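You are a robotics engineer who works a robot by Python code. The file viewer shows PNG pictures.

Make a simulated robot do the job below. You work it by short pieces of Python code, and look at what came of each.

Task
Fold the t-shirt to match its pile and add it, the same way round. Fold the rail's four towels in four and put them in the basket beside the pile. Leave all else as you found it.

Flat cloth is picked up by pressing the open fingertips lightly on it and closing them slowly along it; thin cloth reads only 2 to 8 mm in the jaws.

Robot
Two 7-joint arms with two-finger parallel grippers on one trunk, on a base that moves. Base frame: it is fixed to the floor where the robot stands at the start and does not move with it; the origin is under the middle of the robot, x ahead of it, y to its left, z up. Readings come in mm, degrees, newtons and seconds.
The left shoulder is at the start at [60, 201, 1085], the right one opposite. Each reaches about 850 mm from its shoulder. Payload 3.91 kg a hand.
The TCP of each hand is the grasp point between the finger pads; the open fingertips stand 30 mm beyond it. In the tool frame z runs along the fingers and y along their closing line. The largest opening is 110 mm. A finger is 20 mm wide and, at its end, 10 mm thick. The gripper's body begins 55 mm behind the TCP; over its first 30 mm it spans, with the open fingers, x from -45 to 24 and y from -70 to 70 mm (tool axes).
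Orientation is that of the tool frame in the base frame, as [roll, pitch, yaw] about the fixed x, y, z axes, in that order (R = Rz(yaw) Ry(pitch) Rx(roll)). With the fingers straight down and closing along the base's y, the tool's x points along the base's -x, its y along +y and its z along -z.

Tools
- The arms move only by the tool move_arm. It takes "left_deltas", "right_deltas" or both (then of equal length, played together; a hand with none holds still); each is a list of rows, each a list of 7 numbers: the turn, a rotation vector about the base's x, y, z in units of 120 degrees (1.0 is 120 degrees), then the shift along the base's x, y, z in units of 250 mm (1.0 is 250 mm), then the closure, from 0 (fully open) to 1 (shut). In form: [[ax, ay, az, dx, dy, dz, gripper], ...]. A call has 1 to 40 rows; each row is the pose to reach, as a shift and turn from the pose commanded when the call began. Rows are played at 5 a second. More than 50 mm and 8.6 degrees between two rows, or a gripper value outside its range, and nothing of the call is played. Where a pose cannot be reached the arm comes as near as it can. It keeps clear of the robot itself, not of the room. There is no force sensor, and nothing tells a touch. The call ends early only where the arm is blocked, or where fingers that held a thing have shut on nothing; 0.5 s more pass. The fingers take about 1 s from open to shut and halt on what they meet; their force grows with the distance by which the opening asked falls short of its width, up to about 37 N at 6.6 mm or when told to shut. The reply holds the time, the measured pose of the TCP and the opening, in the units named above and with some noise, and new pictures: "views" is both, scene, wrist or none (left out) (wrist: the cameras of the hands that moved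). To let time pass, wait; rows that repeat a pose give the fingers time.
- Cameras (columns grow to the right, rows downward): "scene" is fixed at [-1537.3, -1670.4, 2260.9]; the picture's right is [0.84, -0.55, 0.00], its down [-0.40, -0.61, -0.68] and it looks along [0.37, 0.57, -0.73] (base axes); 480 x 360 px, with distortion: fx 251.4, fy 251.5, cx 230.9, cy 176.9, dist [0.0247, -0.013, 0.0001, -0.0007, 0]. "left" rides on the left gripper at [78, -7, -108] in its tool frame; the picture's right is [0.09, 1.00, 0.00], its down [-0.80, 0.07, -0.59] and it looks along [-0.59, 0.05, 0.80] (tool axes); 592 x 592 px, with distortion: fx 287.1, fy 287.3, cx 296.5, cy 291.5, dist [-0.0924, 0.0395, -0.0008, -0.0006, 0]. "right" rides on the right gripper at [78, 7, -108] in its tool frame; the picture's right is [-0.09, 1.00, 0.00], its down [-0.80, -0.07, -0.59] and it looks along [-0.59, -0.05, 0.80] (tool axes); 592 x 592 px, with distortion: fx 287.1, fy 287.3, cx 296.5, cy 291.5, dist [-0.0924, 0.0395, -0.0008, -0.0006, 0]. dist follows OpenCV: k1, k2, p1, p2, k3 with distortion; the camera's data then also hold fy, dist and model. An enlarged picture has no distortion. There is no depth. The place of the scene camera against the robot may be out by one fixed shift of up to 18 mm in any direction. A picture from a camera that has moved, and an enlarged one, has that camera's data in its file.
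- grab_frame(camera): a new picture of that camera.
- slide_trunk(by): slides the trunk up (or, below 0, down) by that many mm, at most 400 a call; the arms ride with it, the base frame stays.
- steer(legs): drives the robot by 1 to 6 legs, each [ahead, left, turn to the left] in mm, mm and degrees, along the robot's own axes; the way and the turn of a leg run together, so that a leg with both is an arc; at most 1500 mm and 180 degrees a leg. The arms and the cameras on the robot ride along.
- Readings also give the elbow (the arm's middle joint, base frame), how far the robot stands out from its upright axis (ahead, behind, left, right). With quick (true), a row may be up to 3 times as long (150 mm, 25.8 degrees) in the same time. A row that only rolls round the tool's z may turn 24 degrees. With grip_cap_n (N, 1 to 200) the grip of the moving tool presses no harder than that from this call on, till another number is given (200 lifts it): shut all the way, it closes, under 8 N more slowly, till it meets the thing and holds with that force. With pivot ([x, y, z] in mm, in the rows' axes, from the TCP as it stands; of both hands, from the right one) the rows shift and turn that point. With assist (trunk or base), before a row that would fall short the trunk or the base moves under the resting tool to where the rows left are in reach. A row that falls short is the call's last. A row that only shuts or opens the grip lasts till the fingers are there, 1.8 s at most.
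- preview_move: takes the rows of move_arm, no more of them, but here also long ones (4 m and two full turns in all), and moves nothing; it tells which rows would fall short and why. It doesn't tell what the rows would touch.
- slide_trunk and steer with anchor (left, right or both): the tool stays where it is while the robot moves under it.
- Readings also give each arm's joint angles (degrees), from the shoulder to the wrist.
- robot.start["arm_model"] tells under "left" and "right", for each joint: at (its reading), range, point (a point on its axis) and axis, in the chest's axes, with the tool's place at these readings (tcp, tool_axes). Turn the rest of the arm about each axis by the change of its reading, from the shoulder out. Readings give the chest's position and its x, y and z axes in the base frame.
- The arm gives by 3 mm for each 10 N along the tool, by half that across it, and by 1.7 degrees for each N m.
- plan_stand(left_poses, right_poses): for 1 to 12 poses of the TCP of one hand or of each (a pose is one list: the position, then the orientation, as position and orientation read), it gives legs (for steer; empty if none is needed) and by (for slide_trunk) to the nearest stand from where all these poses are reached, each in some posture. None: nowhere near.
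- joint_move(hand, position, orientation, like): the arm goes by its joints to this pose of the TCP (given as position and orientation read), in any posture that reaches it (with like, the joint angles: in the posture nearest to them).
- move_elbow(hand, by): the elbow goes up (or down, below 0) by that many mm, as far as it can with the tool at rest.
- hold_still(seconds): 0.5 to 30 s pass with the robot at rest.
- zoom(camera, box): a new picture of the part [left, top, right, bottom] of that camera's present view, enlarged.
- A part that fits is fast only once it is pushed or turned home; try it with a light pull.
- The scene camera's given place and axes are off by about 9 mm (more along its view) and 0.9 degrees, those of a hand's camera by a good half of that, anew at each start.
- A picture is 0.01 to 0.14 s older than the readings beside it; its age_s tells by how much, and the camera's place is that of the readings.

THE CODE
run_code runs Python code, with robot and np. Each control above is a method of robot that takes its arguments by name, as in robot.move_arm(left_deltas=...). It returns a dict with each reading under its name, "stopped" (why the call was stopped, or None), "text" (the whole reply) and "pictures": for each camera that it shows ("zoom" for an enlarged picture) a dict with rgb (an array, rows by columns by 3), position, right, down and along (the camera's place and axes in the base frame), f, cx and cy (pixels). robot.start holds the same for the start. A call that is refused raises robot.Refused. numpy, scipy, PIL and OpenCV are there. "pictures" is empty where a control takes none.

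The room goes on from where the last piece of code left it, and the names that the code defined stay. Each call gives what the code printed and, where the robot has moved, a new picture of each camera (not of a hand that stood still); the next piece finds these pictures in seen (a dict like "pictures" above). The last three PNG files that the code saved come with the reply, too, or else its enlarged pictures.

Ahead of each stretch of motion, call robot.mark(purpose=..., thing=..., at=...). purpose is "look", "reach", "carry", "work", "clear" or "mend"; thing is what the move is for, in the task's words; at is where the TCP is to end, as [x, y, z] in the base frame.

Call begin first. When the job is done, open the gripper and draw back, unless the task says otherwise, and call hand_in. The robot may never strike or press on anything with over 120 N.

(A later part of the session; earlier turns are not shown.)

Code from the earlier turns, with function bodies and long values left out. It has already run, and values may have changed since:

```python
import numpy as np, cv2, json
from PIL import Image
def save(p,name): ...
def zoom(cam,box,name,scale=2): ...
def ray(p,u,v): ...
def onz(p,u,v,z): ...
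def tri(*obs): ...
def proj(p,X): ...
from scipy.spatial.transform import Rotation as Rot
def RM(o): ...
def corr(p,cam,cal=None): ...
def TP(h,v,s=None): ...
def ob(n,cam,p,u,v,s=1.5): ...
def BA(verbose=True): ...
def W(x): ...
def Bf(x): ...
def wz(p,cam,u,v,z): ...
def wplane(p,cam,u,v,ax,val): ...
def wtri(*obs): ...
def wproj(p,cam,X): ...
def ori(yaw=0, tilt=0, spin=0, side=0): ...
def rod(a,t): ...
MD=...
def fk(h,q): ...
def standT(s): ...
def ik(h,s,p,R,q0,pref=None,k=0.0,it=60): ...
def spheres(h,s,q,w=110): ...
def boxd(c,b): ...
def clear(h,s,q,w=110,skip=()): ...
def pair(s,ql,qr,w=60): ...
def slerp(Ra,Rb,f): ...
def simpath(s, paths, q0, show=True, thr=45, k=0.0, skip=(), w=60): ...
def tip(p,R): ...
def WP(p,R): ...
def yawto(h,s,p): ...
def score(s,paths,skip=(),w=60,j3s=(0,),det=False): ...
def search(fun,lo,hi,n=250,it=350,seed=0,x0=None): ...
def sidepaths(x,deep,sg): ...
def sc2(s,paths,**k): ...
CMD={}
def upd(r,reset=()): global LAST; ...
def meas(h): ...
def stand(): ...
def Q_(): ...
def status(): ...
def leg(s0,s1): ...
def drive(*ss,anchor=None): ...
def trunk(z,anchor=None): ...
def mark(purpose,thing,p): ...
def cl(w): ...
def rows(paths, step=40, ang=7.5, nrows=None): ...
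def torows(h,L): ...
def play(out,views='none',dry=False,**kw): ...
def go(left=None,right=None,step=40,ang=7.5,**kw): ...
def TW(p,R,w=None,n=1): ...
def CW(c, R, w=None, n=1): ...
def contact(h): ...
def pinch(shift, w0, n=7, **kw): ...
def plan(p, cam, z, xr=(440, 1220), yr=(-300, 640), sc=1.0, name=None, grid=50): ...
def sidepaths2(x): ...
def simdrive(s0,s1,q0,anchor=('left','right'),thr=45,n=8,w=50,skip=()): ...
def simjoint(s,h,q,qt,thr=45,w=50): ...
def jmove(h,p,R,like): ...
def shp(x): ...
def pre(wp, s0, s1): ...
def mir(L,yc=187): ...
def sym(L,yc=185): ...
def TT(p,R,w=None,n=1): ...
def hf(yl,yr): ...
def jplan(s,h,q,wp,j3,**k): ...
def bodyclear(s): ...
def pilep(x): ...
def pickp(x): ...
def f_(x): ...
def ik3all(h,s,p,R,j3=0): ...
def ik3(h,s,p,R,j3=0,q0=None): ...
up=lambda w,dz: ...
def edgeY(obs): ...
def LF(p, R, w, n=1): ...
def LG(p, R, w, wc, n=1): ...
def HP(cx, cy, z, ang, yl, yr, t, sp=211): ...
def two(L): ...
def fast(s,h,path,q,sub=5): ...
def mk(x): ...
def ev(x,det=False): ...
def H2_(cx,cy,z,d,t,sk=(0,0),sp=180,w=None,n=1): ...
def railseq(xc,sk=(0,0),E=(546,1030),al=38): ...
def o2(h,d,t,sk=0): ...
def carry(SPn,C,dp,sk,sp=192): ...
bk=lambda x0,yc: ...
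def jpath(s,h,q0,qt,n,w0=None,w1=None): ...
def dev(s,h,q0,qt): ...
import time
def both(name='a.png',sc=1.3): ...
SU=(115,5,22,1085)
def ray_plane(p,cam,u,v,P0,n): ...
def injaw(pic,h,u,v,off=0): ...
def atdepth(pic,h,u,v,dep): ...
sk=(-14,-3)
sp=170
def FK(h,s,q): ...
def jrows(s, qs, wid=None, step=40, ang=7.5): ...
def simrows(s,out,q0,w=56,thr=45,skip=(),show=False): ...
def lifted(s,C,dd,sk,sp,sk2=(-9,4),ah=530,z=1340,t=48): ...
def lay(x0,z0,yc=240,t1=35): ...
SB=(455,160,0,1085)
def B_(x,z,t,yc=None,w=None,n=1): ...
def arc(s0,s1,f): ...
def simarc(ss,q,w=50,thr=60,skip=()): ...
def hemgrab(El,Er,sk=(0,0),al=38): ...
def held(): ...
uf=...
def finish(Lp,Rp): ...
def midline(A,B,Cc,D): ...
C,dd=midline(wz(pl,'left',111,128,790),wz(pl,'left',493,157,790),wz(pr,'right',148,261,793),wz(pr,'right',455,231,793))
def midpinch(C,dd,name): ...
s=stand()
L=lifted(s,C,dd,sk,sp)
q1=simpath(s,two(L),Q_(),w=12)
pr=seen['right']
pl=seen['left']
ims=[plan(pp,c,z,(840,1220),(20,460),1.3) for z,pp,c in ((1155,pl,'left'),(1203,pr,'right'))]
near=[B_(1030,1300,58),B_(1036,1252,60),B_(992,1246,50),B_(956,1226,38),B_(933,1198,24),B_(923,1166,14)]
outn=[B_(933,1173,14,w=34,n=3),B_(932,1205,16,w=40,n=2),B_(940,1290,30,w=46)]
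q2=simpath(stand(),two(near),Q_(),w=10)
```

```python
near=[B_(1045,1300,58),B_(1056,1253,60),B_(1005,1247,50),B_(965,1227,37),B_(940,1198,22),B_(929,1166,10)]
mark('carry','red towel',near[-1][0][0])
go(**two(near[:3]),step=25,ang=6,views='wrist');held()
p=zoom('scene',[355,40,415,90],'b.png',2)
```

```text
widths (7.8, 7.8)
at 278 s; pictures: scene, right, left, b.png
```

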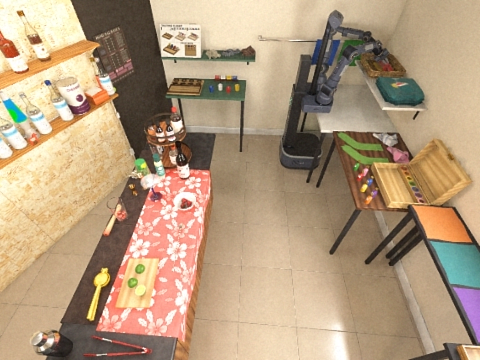

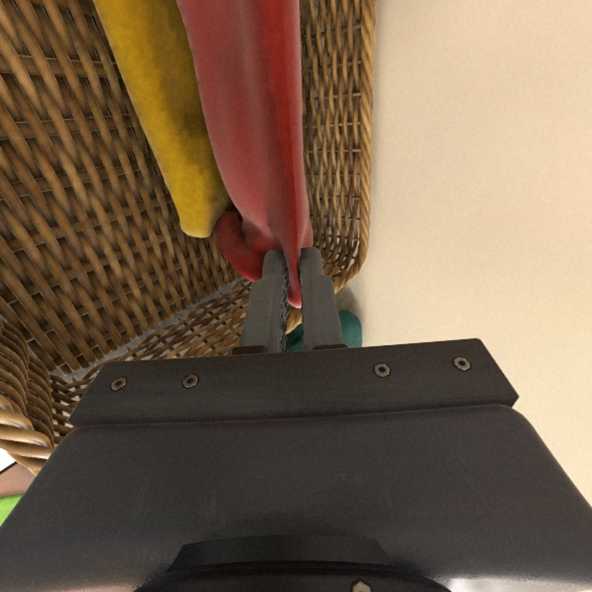

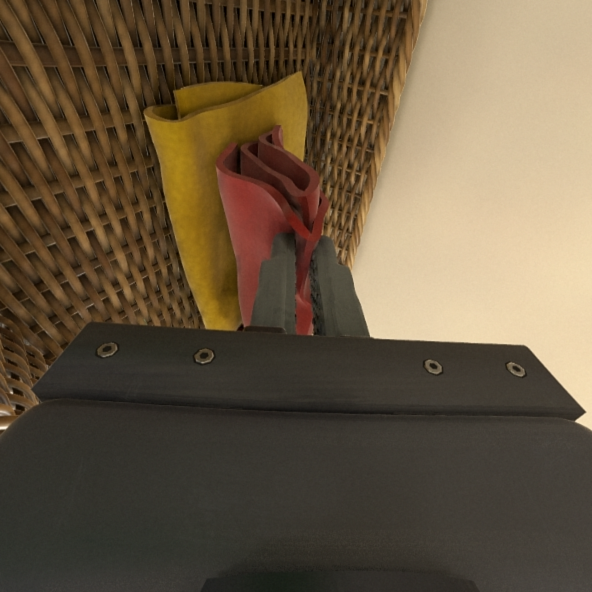

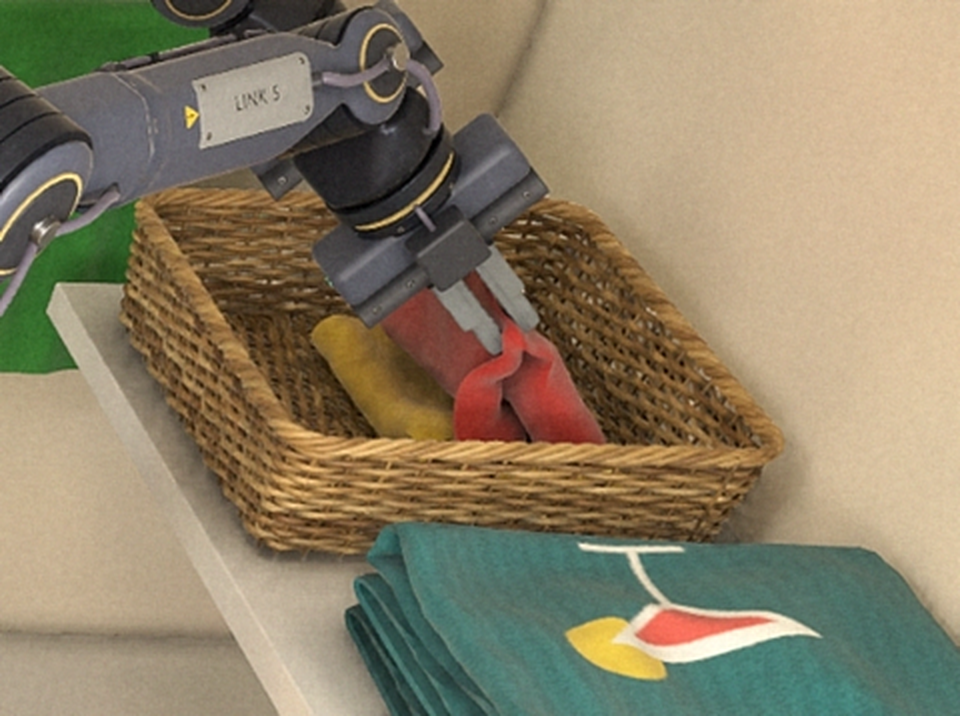

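```python
go(**two(near[3:]),step=22,ang=6,views='wrist');status()
p=zoom('scene',[355,40,415,90],'b.png',2)
```

```text
t 280.4 stand [ 453.4  155.8   -0.7 1083.7]
  left tcp [ 926.3  290.6 1196.1] tip [ 931.5  285.7 1167. ] d [ 2.4 -1.   0.9] ang 0.5 w 7.4 q [-26  15  -8  83 -12  76 -72] el [ 595.  432. 1404.] {'bfront': (21, 'fing')}
  right tcp [ 925.6  117.1 1197.7] tip [ 931.1  119.2 1168.3] d [1.8 2.2 2.2] ang 0.7 w 7.4 q [-39  26  -7  76 -16  78 123] el [ 623.  -66. 1402.] {'bfront': (22, 'fing'), 'bright': (42, 'body')}
at 280 s; pictures: scene, right, left, b.png
```

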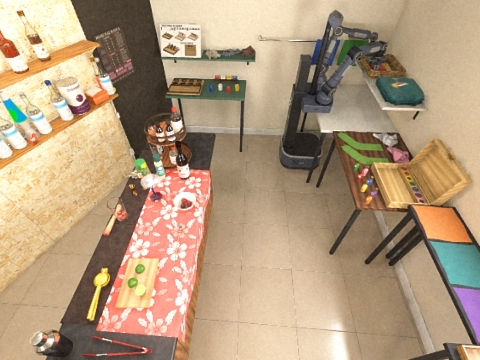

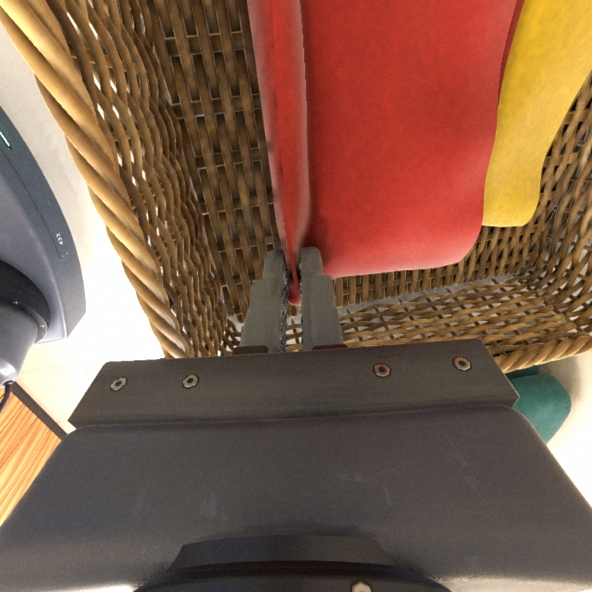

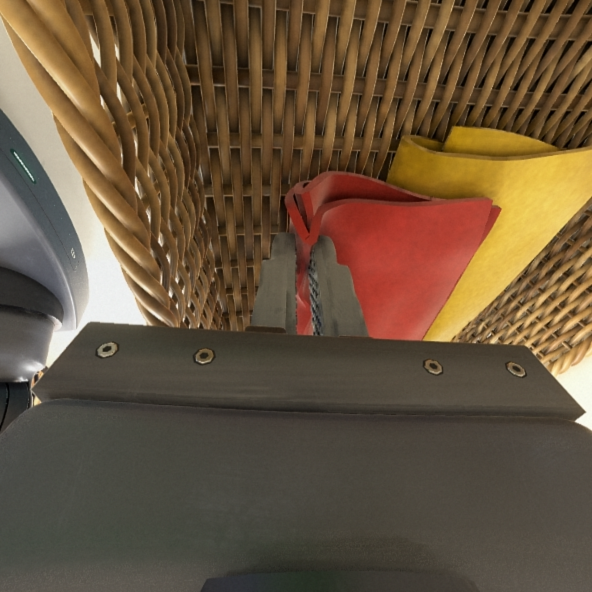

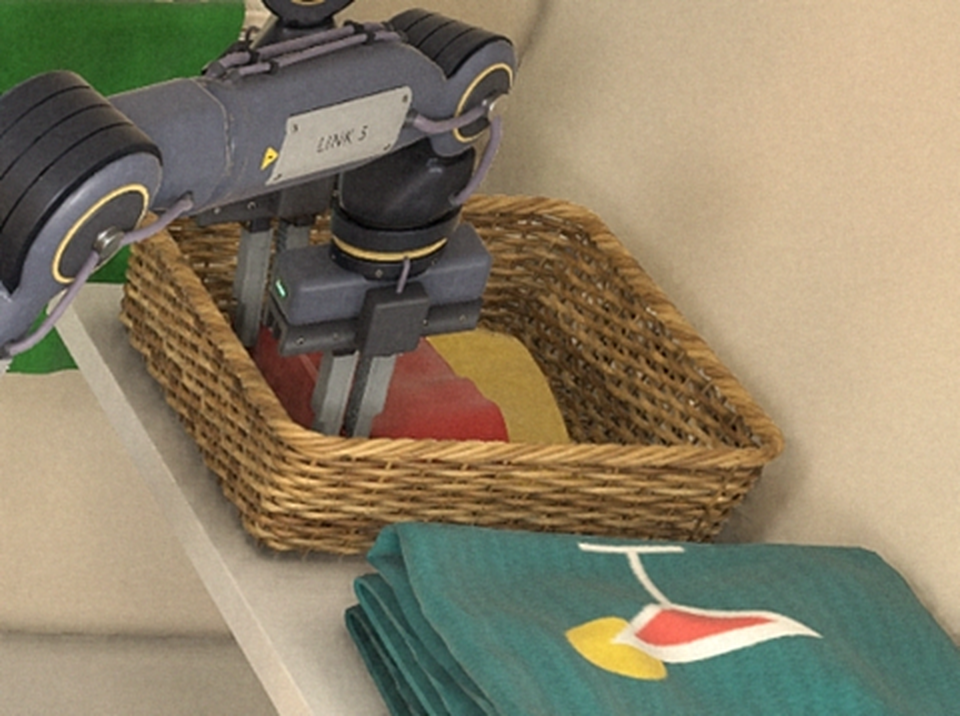

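```python
outn=[B_(932,1174,10,w=34,n=3),B_(931,1208,13,w=40,n=2),B_(945,1290,30,w=46)]
mark('clear','red towel',outn[-1][0][0])
go(**two(outn),views='wrist');status()
pr=seen['right'];pl=seen['left']
ims=[plan(pp,c,1160,(840,1220),(20,460),1.5) for pp,c in ((pl,'left'),(pr,'right'))]
Image.fromarray(np.hstack(ims)).save('a.png')
p=zoom('scene',[355,40,415,90],'b.png',2)
```

```text
t 283.4 stand [ 453.4  155.8   -0.7 1083.7]
  left tcp [ 931.5  291.9 1314.4] tip [ 946.3  287.2 1288.7] d [ 1.3  0.2 -1.3] ang 0.1 w 47.0 q [-32   8  -5  75 -21  74 -68] el [ 555.  448. 1407.] {}
  right tcp [ 931.8  115.4 1314.8] tip [ 946.7  117.5 1288.8] d [ 1.8  0.5 -1.1] ang 0.3 w 47.0 q [-47  20  -8  68 -28  78 125] el [ 586.  -79. 1411.] {}
at 283 s; pictures: scene, right, left, a.png, b.png
```

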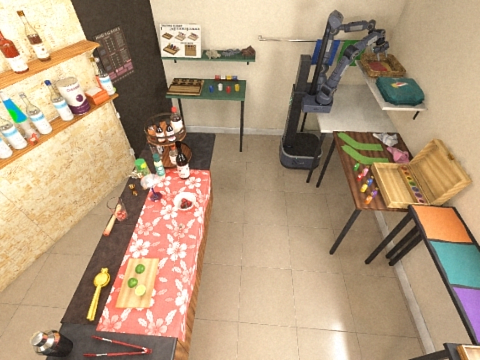

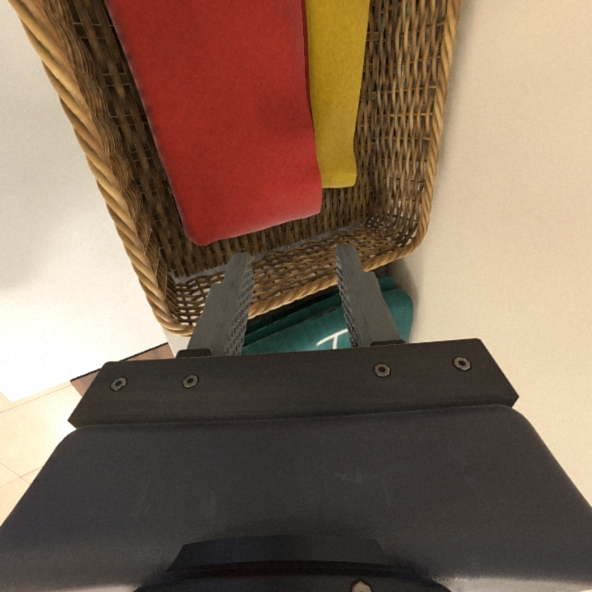

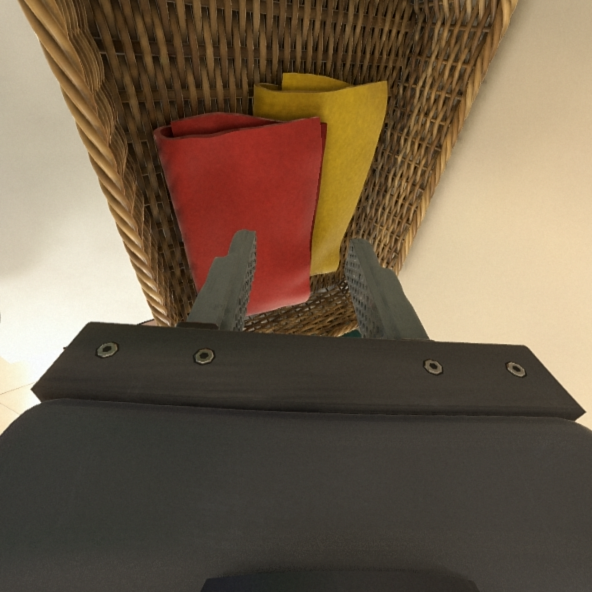

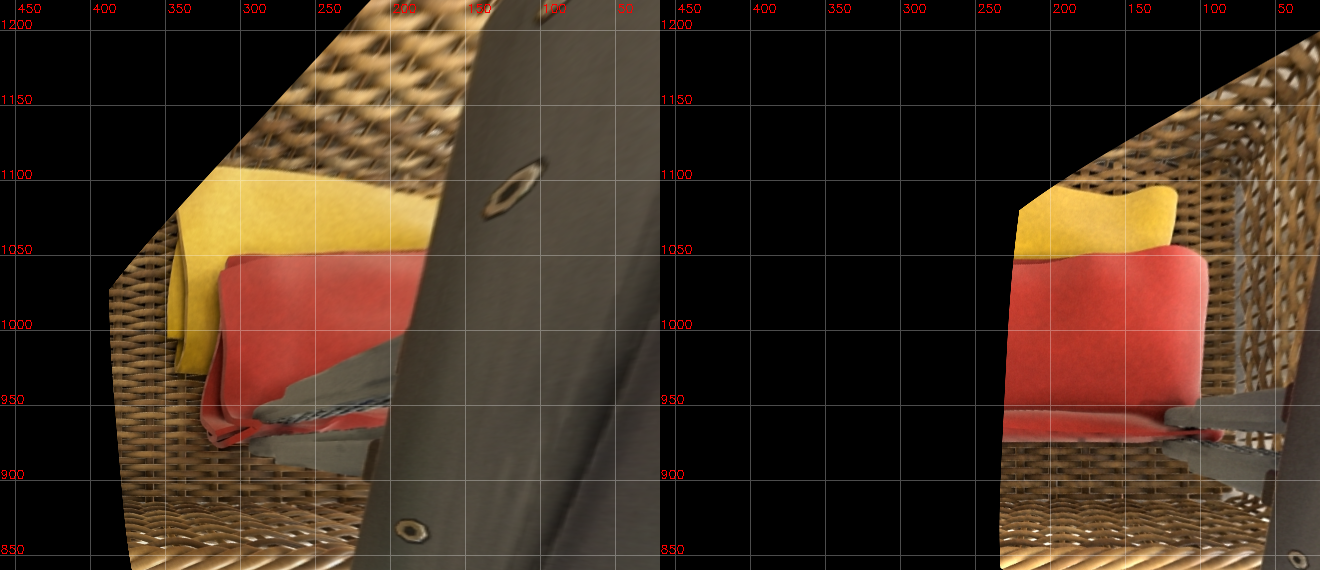

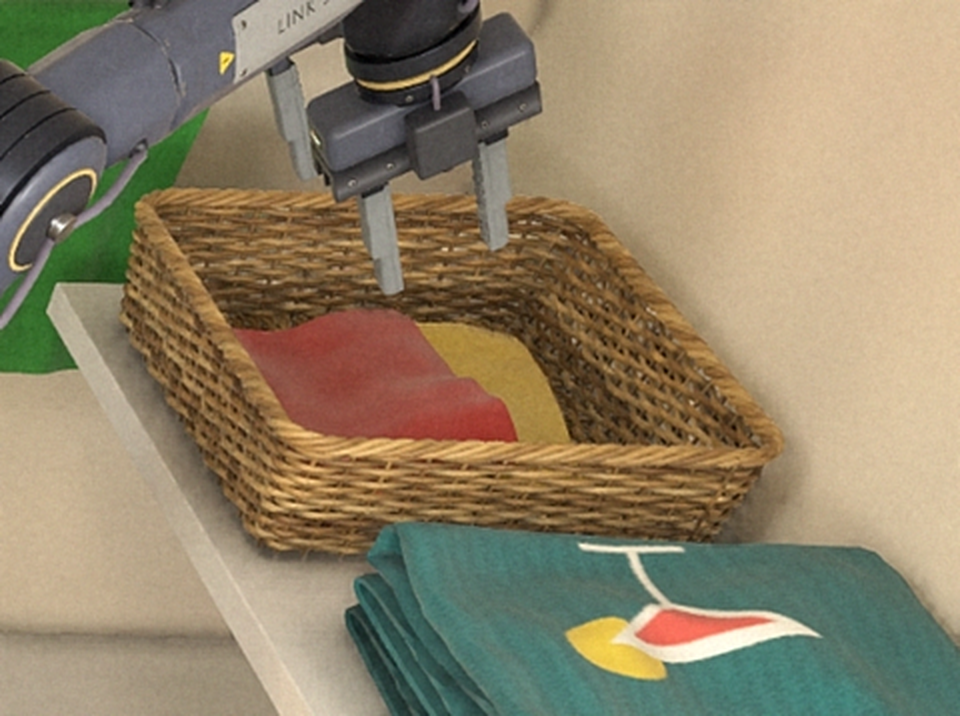

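```python
def ik1(h,s,p,R,j3,qg):
    q=np.array(qg,float);q[2]=j3;Rs,ts=standT(s);p=Rs.T@(np.array(p,float)-ts);R=Rs.T@R;m=MD[h];idx=[0,1,3,4,5,6]
    for n in range(40):
        x,Rx,P,Ax=fk(h,q);e=np.concatenate([(p-x)/300,Rot.from_matrix(R@Rx.T).as_rotvec()])
        if np.abs(e).max()<1e-3:break
        J=np.vstack([np.cross(Ax,x-P).T/300,Ax.T])[:,idx];dq=np.degrees(J.T@np.linalg.solve(J@J.T+1e-3*np.eye(6),e));dq*=min(1,20/np.abs(dq).max())
        q[idx]+=dq;q=np.clip(q,m['rng'][:,0]+1,m['rng'][:,1]-1)
    return q,float(np.linalg.norm(e[:3])*300+np.degrees(np.linalg.norm(e[3:])))
QG={'left':[-9,88,-12,45,2,-79,-102],'right':[-9,89,-8,43,-1,-78,76]}
def evalrail(s,xc,k,js,t=128,skip=('towels','rail')):
    m=(bodyclear(s)[0],'body');Q=[]
    if m[0]<25: return m,Q
    for (y,z,dx) in ((563,1058,0),(495,996,-1)):
        a,b=H2_(xc+dx*80*np.tan(np.radians(-np.mean(k)))*.6,y,z,90,t,k);q={}
        for h,wp,j in (('left',a,js[0]),('right',b,js[1])):
            q[h],e=ik1(h,s,wp[0],wp[1],j,QG[h])
            if e>1.5: return (-e,'ik'+h),Q
            lim=np.minimum(q[h]-MD[h]['rng'][:,0],MD[h]['rng'][:,1]-q[h]);lim[3]-=15
            m=min(m,(lim.min()*5,'lim%s%d'%(h,lim.argmin()+1)))
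            for kk,v in clear(h,s,q[h],46,skip).items(): m=min(m,(v[0],h+kk+v[1]))
        pp=pair(s,q['left'],q['right'],46);m=min(m,(pp[0]+15,'pair'+pp[1]+pp[2]));Q.append(q)
    return m,Q
def opt(xc,k,x0,n=260,t=128,seed=0):
    rng=np.random.default_rng(seed);x=np.array(x0,float);f=lambda x:evalrail((x[0],x[1],x[2],1085),xc,k,x[3:5],t);best=f(x);sg=np.array([35,35,7,10,10.])
    for i in range(n):
        y=x+rng.normal(size=5)*sg*rng.choice([1,.4,.15]);y[3:]=np.clip(y[3:],-45,30);r=f(y)
        if r[0][0]>best[0][0]: x,best=y,r
    return x,best
t0=time.time()
for k in ((0,0),(-10,-10),(-20,-20)):
    x,b=opt(552,k,(200,-150,65,-10,-10));print(k,x.round(),b[0],[{h:np.round(q[h]).astype(int).tolist() for h in q} for q in b[1]],round(time.time()-t0))
```

```text
(0, 0) [ 201. -231.   63.  -22.  -17.] (24, 'body') [] 2
(-10, -10) [ 201. -231.   63.  -22.  -17.] (24, 'body') [] 4
(-20, -20) [ 201. -231.   63.  -22.  -17.] (24, 'body') [] 6
at 283 s; pictures: none, as the robot has not moved
```

```python
def evalrail(s,xc,k,js,t=128,skip=('towels','rail')):
    m=(bodyclear(s)[0],'body');Q=[]
    if m[0]<25: return (m[0]-500,'body'),Q
    m=(m[0]+5,'body')
    for (y,z,dx) in ((563,1058,0),(495,996,-1)):
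        a,b=H2_(xc+dx*80*np.tan(np.radians(-np.mean(k)))*.6,y,z,90,t,k);q={}
        for h,wp,j in (('left',a,js[0]),('right',b,js[1])):
            q[h],e=ik1(h,s,wp[0],wp[1],j,QG[h])
            if e>1.5: m=min(m,(-e,'ik'+h))
            lim=np.minimum(q[h]-MD[h]['rng'][:,0],MD[h]['rng'][:,1]-q[h]);lim[3]-=15
            m=min(m,(lim.min()*5,'lim%s%d'%(h,lim.argmin()+1)))
            for kk,v in clear(h,s,q[h],46,skip).items(): m=min(m,(v[0],h+kk+v[1]))
        pp=pair(s,q['left'],q['right'],46);m=min(m,(pp[0]+15,'pair'+pp[1]+pp[2]));Q.append(q)
    return m,Q
t0=time.time()
for k in ((0,0),(-10,-10),(-20,-20)):
  for x0 in ((200,-130,62,-10,-10),(280,-20,62,-10,-10)):
    x,b=opt(552,k,x0,n=200);print(k,x.round(),b[0],[{h:np.round(q[h]).astype(int).tolist() for h in q} for q in b[1]],round(time.time()-t0))
```

```text
(0, 0) [ 204. -134.   66.   -2.   -3.] (14, 'righttablewrist') [{'left': [-18, 90, -2, 50, 20, -96, -130], 'right': [4, 87, -3, 40, -34, -75, 103]}, {'left': [-21, 95, -2, 57, 23, -108, -127], 'right': [9, 85, -3, 56, -37, -89, 97]}] 5
(0, 0) [239. -50.  73. -22.  -5.] (14, 'righttablewrist') [{'left': [-40, 89, -22, 70, 45, -101, -115], 'right': [10, 69, -5, 79, -33, -96, 92]}, {'left': [-46, 97, -22, 73, 55, -108, -109], 'right': [17, 73, -5, 87, -40, -108, 87]}] 10
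(-10, -10) [ 200. -130.   62.  -10.  -10.] (16, 'righttablewrist') [{'left': [-16, 82, -10, 65, 17, -96, -123], 'right': [-6, 89, -10, 40, -14, -74, 100]}, {'left': [-19, 88, -10, 73, 21, -109, -120], 'right': [-3, 88, -10, 58, -16, -91, 97]}] 16
(-10, -10) [233. -55.  74. -20.  -4.] (16, 'righttablewrist') [{'left': [-37, 85, -20, 75, 31, -99, -114], 'right': [8, 69, -4, 81, -20, -97, 90]}, {'left': [-42, 93, -20, 81, 40, -109, -109], 'right': [14, 74, -4, 90, -26, -111, 86]}] 21
(-20, -20) [ 200. -130.   62.  -10.  -10.] (22, 'righttablewrist') [{'left': [-13, 78, -10, 72, 5, -93, -121], 'right': [-10, 89, -10, 43, 0, -74, 93]}, {'left': [-14, 83, -10, 82, 8, -108, -120], 'right': [-8, 88, -10, 61, -2, -92, 94]}] 26
(-20, -20) [198. -53.  73. -21.  -3.] (22, 'righttablewrist') [{'left': [-36, 84, -21, 76, 22, -95, -114], 'right': [6, 70, -3, 79, -10, -96, 90]}, {'left': [-41, 91, -21, 84, 30, -107, -110], 'right': [11, 74, -3, 90, -15, -110, 89]}] 31
at 283 s; pictures: none, as the robot has not moved
```

```python
def evalrail(s,xc,k,js,t=128,skip=('towels','rail')):
    m=(bodyclear(s)[0],'body');Q=[]
    if m[0]<25: return (m[0]-500,'body'),Q
    m=(m[0]+5,'body')
    for (y,z,dx,tt) in ((563,1058,0,t),(495,1010,-1,t-12)):
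        a,b=H2_(xc+dx*80*np.tan(np.radians(-np.mean(k)))*.6,y,z,90,tt,k);q={}
        for h,wp,j in (('left',a,js[0]),('right',b,js[1])):
            q[h],e=ik1(h,s,wp[0],wp[1],j,QG[h])
            if e>1.5: m=min(m,(-e,'ik'+h))
            lim=np.minimum(q[h]-MD[h]['rng'][:,0],MD[h]['rng'][:,1]-q[h]);lim[3]-=15
            m=min(m,(lim.min()*3,'lim%s%d'%(h,lim.argmin()+1)))
            for kk,v in clear(h,s,q[h],46,skip).items(): m=min(m,(v[0],h+kk+v[1]))
        pp=pair(s,q['left'],q['right'],46);m=min(m,(pp[0]+20,'pair'+pp[1]+pp[2]));Q.append(q)
    return m,Q
t0=time.time()
x,b=opt(552,(0,0),(204,-134,66,-5,-5),n=250);print(x.round(),b[0],[{h:np.round(q[h]).astype(int).tolist() for h in q} for q in b[1]])
for k in ((0,0),(-10,-10),(-20,-20),(-30,-30)):
  for x0 in ((380,60,50,-10,-10),):
    x,b=opt(824,k,x0,n=330);print(k,x.round(),b[0],[{h:np.round(q[h]).astype(int).tolist() for h in q} for q in b[1]],round(time.time()-t0))
```

```text
[ 206. -136.   68.   -5.   -7.] (46, 'pairflangecam') [{'left': [-20, 92, -5, 48, 22, -94, -129], 'right': [4, 85, -7, 42, -30, -77, 104]}, {'left': [-28, 87, -5, 67, 36, -99, -125], 'right': [8, 73, -7, 71, -35, -82, 97]}]
(0, 0) [251. 151.  42. -36. -29.] (np.float64(37.14685381977462), 'limleft6') [{'left': [-45, 101, -36, 45, 79, -103, -141], 'right': [3, 87, -29, 37, -31, -91, 134]}, {'left': [-55, 105, -36, 43, 96, -101, -144], 'right': [7, 78, -29, 57, -45, -97, 130]}] 15
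(-10, -10) [253.  90.  50. -18. -27.] (41, 'pairbodycam') [{'left': [-40, 97, -18, 47, 50, -98, -141], 'right': [4, 82, -27, 48, -21, -87, 127]}, {'left': [-51, 97, -18, 54, 68, -97, -137], 'right': [7, 73, -27, 69, -34, -92, 122]}] 23
(-20, -20) [341.  66.  52. -28. -25.] (39, 'pairbodycam') [{'left': [-44, 85, -28, 83, 48, -99, -118], 'right': [-9, 76, -25, 72, -6, -92, 114]}, {'left': [-58, 87, -28, 91, 66, -93, -111], 'right': [-6, 70, -25, 92, -16, -97, 109]}] 31
(-30, -30) [325.  47.  60. -18. -11.] (41, 'rightshelfbody') [{'left': [-40, 83, -18, 78, 25, -93, -125], 'right': [3, 69, -11, 77, -6, -90, 103]}, {'left': [-51, 83, -18, 91, 41, -94, -115], 'right': [7, 63, -11, 98, -12, -95, 97]}] 38
at 283 s; pictures: none, as the robot has not moved
```

```python
s=stand();q0=Q_();SBL=(206,-136,68,1085)
simarc([s,SBL],q0);simarc([s,(270,70,10,1085),SBL],q0)
a,b=H2_(490,350,1040,80,85,sp=240,w=46);qq=q0
for h,wp in (('right',b),('left',a)):
    qt,q2=jplan(SBL,h,qq,wp,-5);print(np.round(dev(SBL,h,qq[h],qt)));qq=q2
look=[H2_(552,492,1008,90,116,sp=182,w=46)]
P=hemgrab((463,545,1031),(642,545,1031))
pull=[H2_(552,500,1080,90,120),H2_(540,400,1180,88,105),H2_(480,335,1320,80,85)]
q1=simpath(SBL,two(look),qq,w=46);q1=simpath(SBL,P,q1,w=46,skip=('towels',));q1=simpath(SBL,two(pull),q1,w=10,skip=('towels',))
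simarc([SBL,(160,-320,72,1085),SU],q1,w=10);q1=simpath(SU,two(uf),q1,w=10)
```

```text
leg [-390.7, -112.4, 68.7] mid [ 285.   48.   34. 1084.] {'left': {}, 'right': {}} (54, 'chest-table', '', 0)
leg [-190.1, -70.8, 10.7] mid [ 360.  117.    5. 1084.] {'left': {}, 'right': {}} (54, 'chest-table', '', 0)
leg [-187.3, -125.1, 58.0] mid [ 211.  -25.   39. 1085.] {'left': {}, 'right': {}} (55, 'chest-table', '', 0)
joint right [  6  33  -5 125 -22 -62  81] {} (46, 'body', 'cam') min tip z 1040
[108.   0.]
joint left [ -43   51   -5  120   53  -81 -114] {} (30, 'body', 'cam') min tip z 1040
[182.   0.]
0 l [461 465 995] q [ -36   89  -17   68   49  -94 -118] el [ 314  178 1161]  {} 
0 r [643 465 995] q [ 12  73  -1  72 -40 -80  94] el [ 623   99 1158]  {} (28, 'flange', 'cam')
0 l [ 463  529 1019] q [ -29   96  -25   47   43  -91 -121] el [ 304  205 1106]  {} 
0 r [ 642  529 1019] q [  9  86   3  44 -39 -78  99] el [ 592  131 1089]  {} (25, 'flange', 'cam')
1 l [ 463  541 1040] q [ -29   94  -25   47   43  -88 -121] el [ 301  208 1117]  {} 
1 r [ 642  541 1040] q [  8  85   3  42 -39 -75 100] el [ 588  133 1096]  {} (25, 'flange', 'cam')
0 l [ 462  474 1065] q [ -38   82  -20   70   47  -92 -120] el [ 304  171 1201]  {} 
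0 r [ 642  474 1065] q [ 10  66   1  73 -38 -78  94] el [ 618   90 1195]  {} (25, 'flange', 'cam')
1 l [ 449  374 1172] q [ -51   55  -11   94   57  -87 -131] el [ 233  106 1340]  {} 
1 r [ 629  368 1172] q [  8  32  -1 107 -36 -62  95] el [ 592  -40 1348]  {} (26, 'flange', 'cam')
2 l [ 386  321 1323] q [ -55   21   -3   99   79  -69 -167] el [  53   63 1416]  {} 
2 r [ 563  290 1323] q [ -6  -3   9 110  32 -10  40] el [ 517 -217 1402]  {} (26, 'flange', 'cam')
leg [-188.7, -19.7, 4.0] mid [ 181. -228.   70. 1085.] {'left': {}, 'right': {}} (55, 'chest-table', '', 0)
leg [213.7, 262.8, -50.0] mid [ 101. -163.   47. 1085.] {'left': {}, 'right': {}} (66, 'base-leg', (530, -232), 0)
0 l [ 525  223 1240] q [ -38    4   -8  130   15  -38 -119] el [  73  315 1407]  {} 
0 r [ 525   37 1240] q [-21  10  35 133  72 -92  32] el [ 329 -227 1406]  {} (21, 'flange', 'cam')
1 l [ 532  224 1215] q [ -36    9   -9  132   10  -43 -114] el [  98  310 1409]  {} 
1 r [ 532   36 1215] q [-20  14  34 135  69 -93  37] el [ 346 -212 1404]  {} (33, 'flange', 'cam')
2 l [ 650  225 1091] q [ -27   42   -9  115   -1  -56 -102] el [ 282  280 1358]  {} 
2 r [ 650   35 1091] q [ -6  37  18 129  40 -91  53] el [ 457 -152 1348]  {} (35, 'flange', 'cam')
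3 l [782 225 963] q [ -22   68   -9   81   -2  -42 -100] el [ 389  261 1243]  {} 
3 r [782  35 963] q [  5  56  10 105  26 -73  55] el [ 535 -135 1257]  {} (36, 'flange', 'cam')
4 l [673 225 897] q [ -22   63  -10  103    0  -45 -101] el [ 373  267 1269]  {} 
4 r [673  35 897] q [  3  59  14 120  35 -79  60] el [ 540 -120 1246]  {} (36, 'flange', 'cam')
at 283 s; pictures: none, as the robot has not moved
```

```python
mark('reach','blue towel',(552,465,995))
drive(SBL);s=stand();print(np.round(s,1))
a,b=H2_(475,360,1050,76,82,sp=240,w=46)
for h,wp,j3 in (('right',b,-8),('left',a,-5)):
    qt,q2=jplan(s,h,Q_(),wp,j3);print(dev(s,h,Q_()[h],qt));jmove(h,wp[0],wp[1],qt)
simpath(s,two(look),Q_(),w=46)
go(**two(look));status();pl,pr=both()
p=zoom('scene',[295,30,355,75],'b.png',2)
```

```text
[ 199.1 -130.7   67.  1083.7]
joint right [ -4  31  -8 127 -11 -58  78] {} (42, 'body', 'cam') min tip z 1050
(np.float64(105.01886966482574), np.float64(0.0))
joint left [ -38   45   -5  123   48  -74 -117] {} (30, 'body', 'cam') min tip z 1050
(np.float64(167.38289268118032), np.float64(0.0))
0 l [461 465 995] q [ -36   88  -16   68   49  -95 -119] el [ 311  184 1161]  {} 
0 r [643 465 995] q [  9  73  -5  72 -37 -82  97] el [ 607  106 1161]  {} (28, 'flange', 'cam')
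t 297.7 stand [ 199.1 -130.7   67.  1083.5]
  left tcp [459.5 465.9 995.2] tip [ 459.6  492.9 1008.3] d [-1.5  0.9  0.4] ang 0.2 w 47.0 q [ -36   87  -17   70   49  -95 -118] el [ 313.  181. 1166.] {}
  right tcp [642.4 464.2 994.1] tip [ 642.5  491.2 1007.2] d [-0.6 -0.9 -0.7] ang 0.3 w 47.0 q [  9  72  -5  74 -36 -82  95] el [ 610.  105. 1165.] {}
at 298 s; pictures: scene, right, left, a.png, b.png
```

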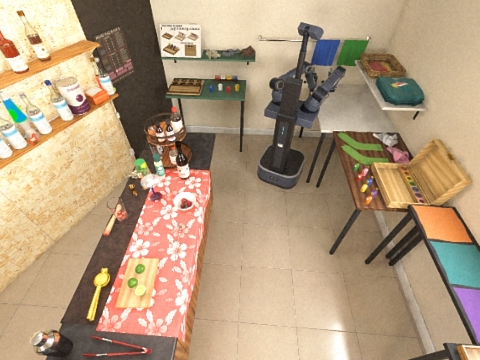

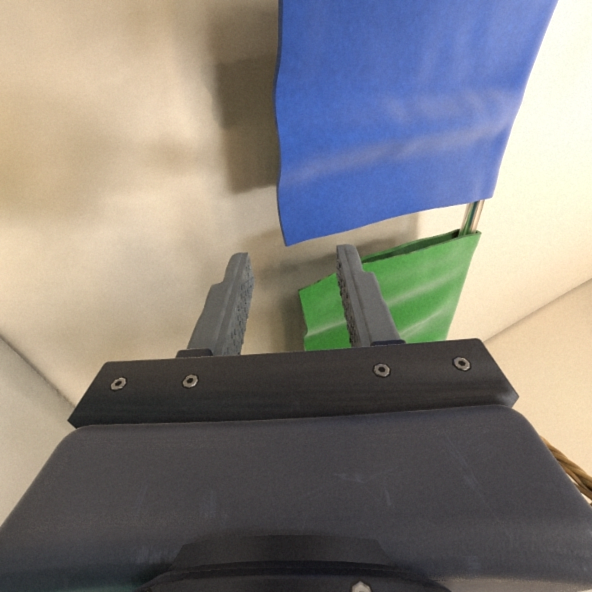

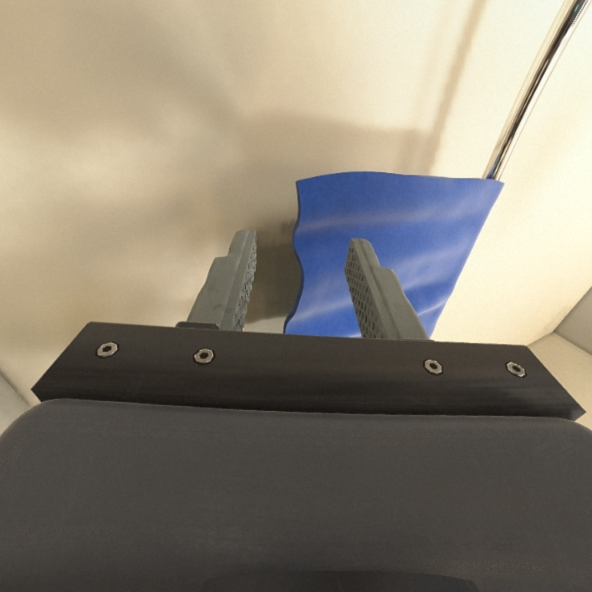

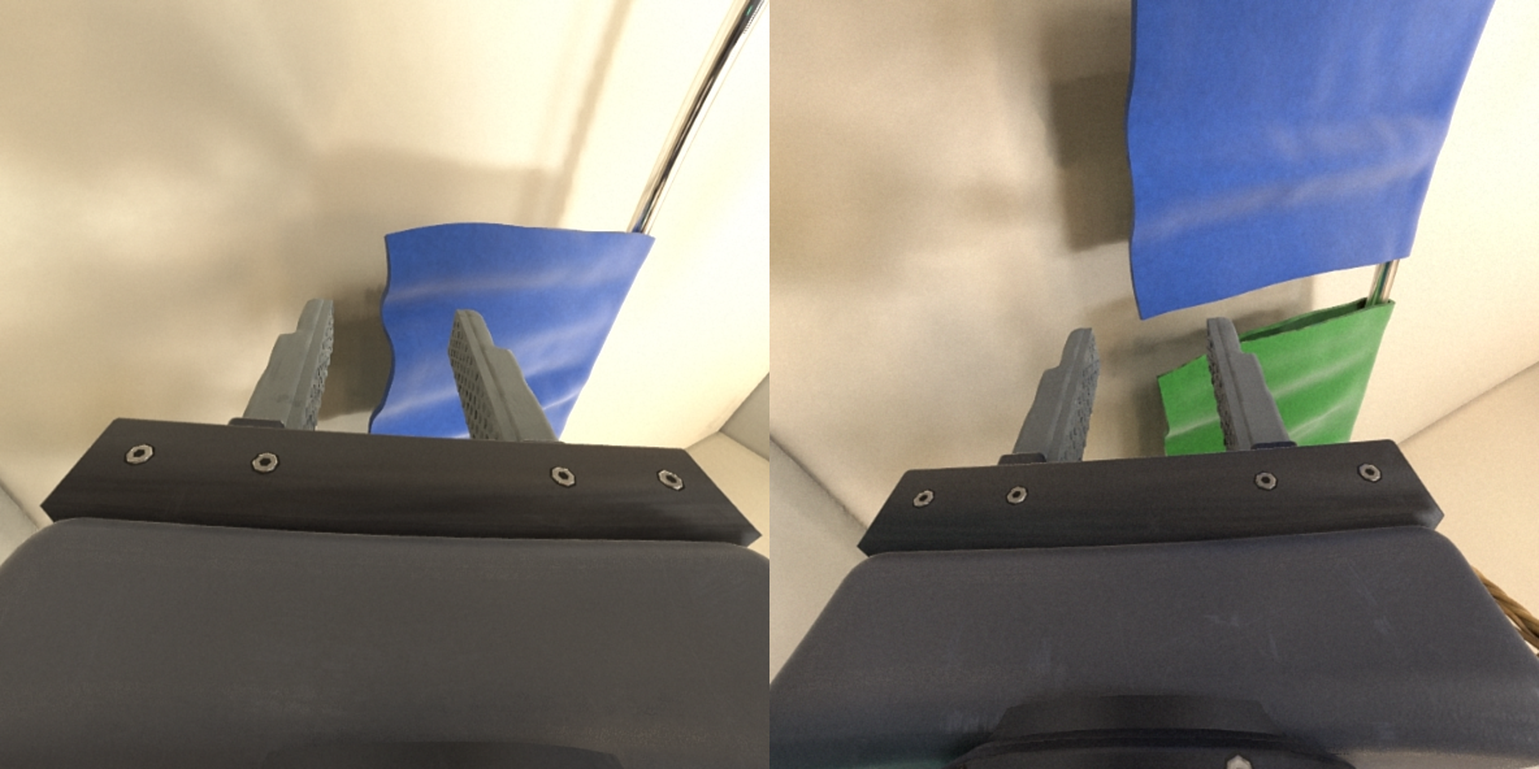

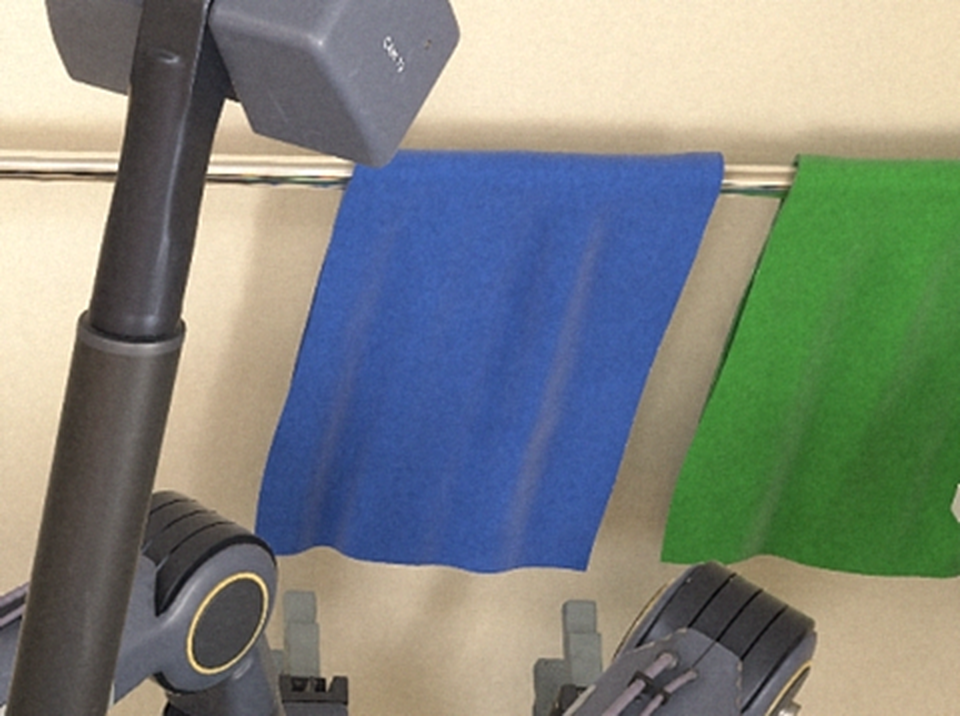

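```python
P,e=wtri((p,'scene',586,570),(pr,'right',286,246));print(P,e)
G,e=wtri((p,'scene',662,561),(pr,'right',299,291));print('green left corner',G,e)
z=P[2]
print([wz(pl,'left',*uv,z).round() for uv in ((296,181),(299,205),(298,220),(293,238),(297,258),(303,280))])
print([wz(pr,'right',*uv,z).round() for uv in ((286,246),(281,225),(277,190),(281,160),(274,100))])
```

```text
[ 662.9  547.4 1025.7] [0.1, 0.1]
green left corner [ 711.   548.7 1032.8] [0.8, 0.8]
[array([ 438.,  541., 1026.]), array([ 451.,  534., 1026.]), array([ 461.,  534., 1026.]), array([ 476.,  539., 1026.]), array([ 487.,  530., 1026.]), array([ 498.,  519., 1026.])]
[array([ 663.,  547., 1026.]), array([ 647.,  552., 1026.]), array([ 620.,  551., 1026.]), array([ 598.,  538., 1026.]), array([ 566.,  538., 1026.])]
at 298 s; pictures: none, as the robot has not moved
```

```python
print(wtri((p,'scene',319,545),(pl,'left',293,238)),wtri((p,'scene',282,555),(pl,'left',299,207)))
Pl=wtri((p,'scene',296,553),(pl,'left',298,220));print(Pl)
```

```text
(array([ 484.4,  555.5, 1034.4]), [0.3, 0.3]) (array([ 457.6,  545.5, 1031.8]), [1.0, 1.0])
(array([ 467.3,  547. , 1032.7]), [0.7, 0.7])
at 298 s; pictures: none, as the robot has not moved
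```

```python
P=hemgrab((463,546,1032),(640,551,1027));simpath(stand(),P,Q_(),w=46,skip=('towels',))
mark('reach','blue towel',P['left'][-1][0])
go(**P);status();pl,pr=both()
```

```text
0 l [ 463  530 1020] q [ -29   96  -24   48   43  -91 -121] el [ 303  209 1108]  {} 
0 r [ 640  535 1015] q [  7  88  -1  40 -36 -78 102] el [ 577  137 1082]  {} (23, 'flange', 'cam')
1 l [ 463  542 1041] q [ -29   94  -25   48   43  -89 -122] el [ 299  212 1119]  {} 
1 r [ 640  547 1036] q [  6  87  -1  38 -36 -74 103] el [ 573  139 1089]  {} (24, 'flange', 'cam')
t 299.2 stand [ 199.2 -130.8   67.  1083.4]
  left tcp [ 462.   543.4 1040.4] tip [ 461.9  567.1 1058.7] d [-1.   1.1 -0.1] ang 0.3 w 47.0 q [ -29   92  -25   50   43  -89 -121] el [ 301.  211. 1126.] {'towels': (-7, 'fing')}
  right tcp [ 639.2  547.  1035.6] tip [ 639.2  570.7 1054. ] d [-0.8 -0.3  0.1] ang 0.2 w 47.0 q [  6  86  -1  41 -36 -75 101] el [ 577.  138. 1096.] {'towels': (-2, 'fing')}
at 299 s; pictures: scene, right, left, a.png
```

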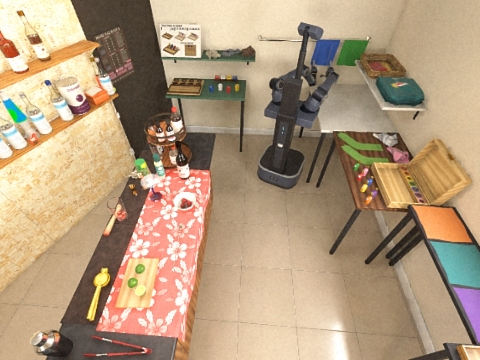

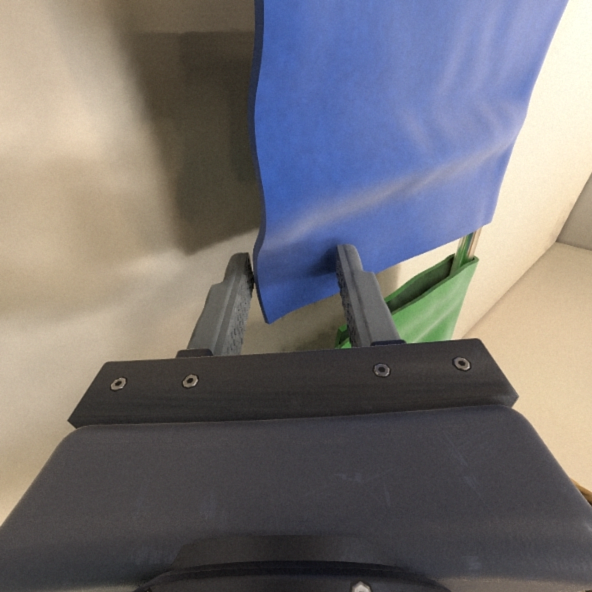

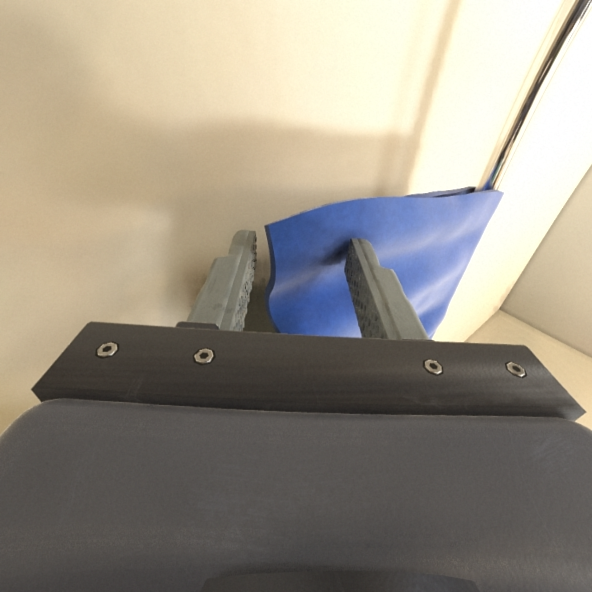

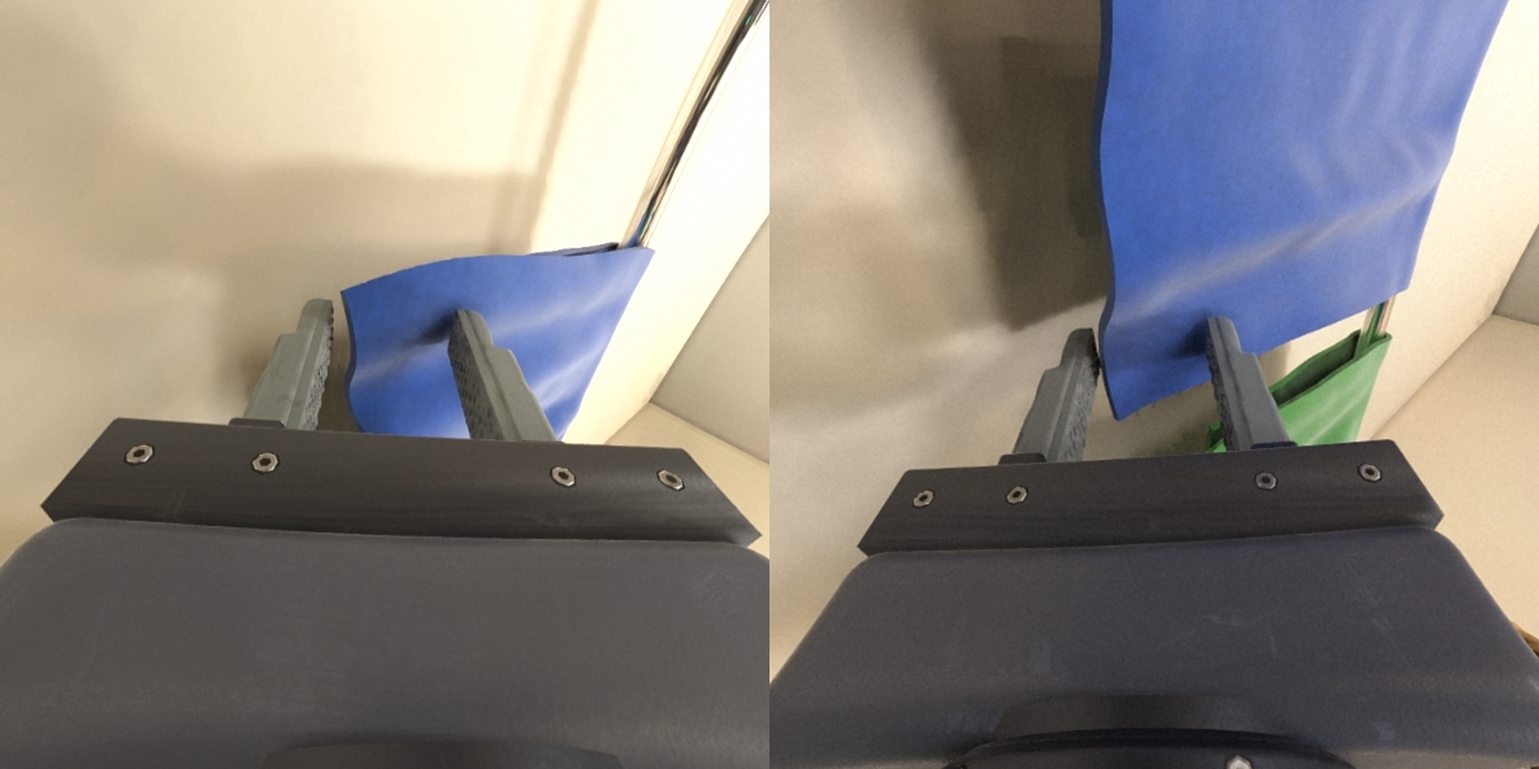

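```python
def closehem(name):
    mark('work',name,CMD['left'][0])
    out={h:[(CMD[h][0]+[0,-1.5*k,1.5*k],CMD[h][1],g) for k,g in ((1,cl(28)),(2,1.),(2,1.))] for h in CMD}
    play(out);status()
    a=zoom('left',[236,180,376,320],'x.png',1);b=zoom('right',[226,190,366,330],'x.png',1);Image.fromarray(np.hstack([a['rgb'],b['rgb']])).save('x.png')
closehem('blue towel')
```

```text
t 300.8 stand [ 199.1 -130.7   67.  1083.5]
  left tcp [ 462.   540.8 1043.5] tip [ 462.   564.5 1061.8] d [-1.   1.4 -0. ] ang 0.4 w 3.0 q [ -30   92  -25   51   43  -90 -121] el [ 301.  209. 1131.] {'towels': (-14, 'fing')}
  right tcp [ 639.5  544.1 1038.1] tip [ 639.6  567.8 1056.6] d [-0.5 -0.2 -0.4] ang 0.2 w 3.0 q [  6  85   0  42 -35 -76 101] el [ 579.  137. 1100.] {'towels': (-16, 'fing')}
at 301 s; pictures: scene, right, left, x.png
```

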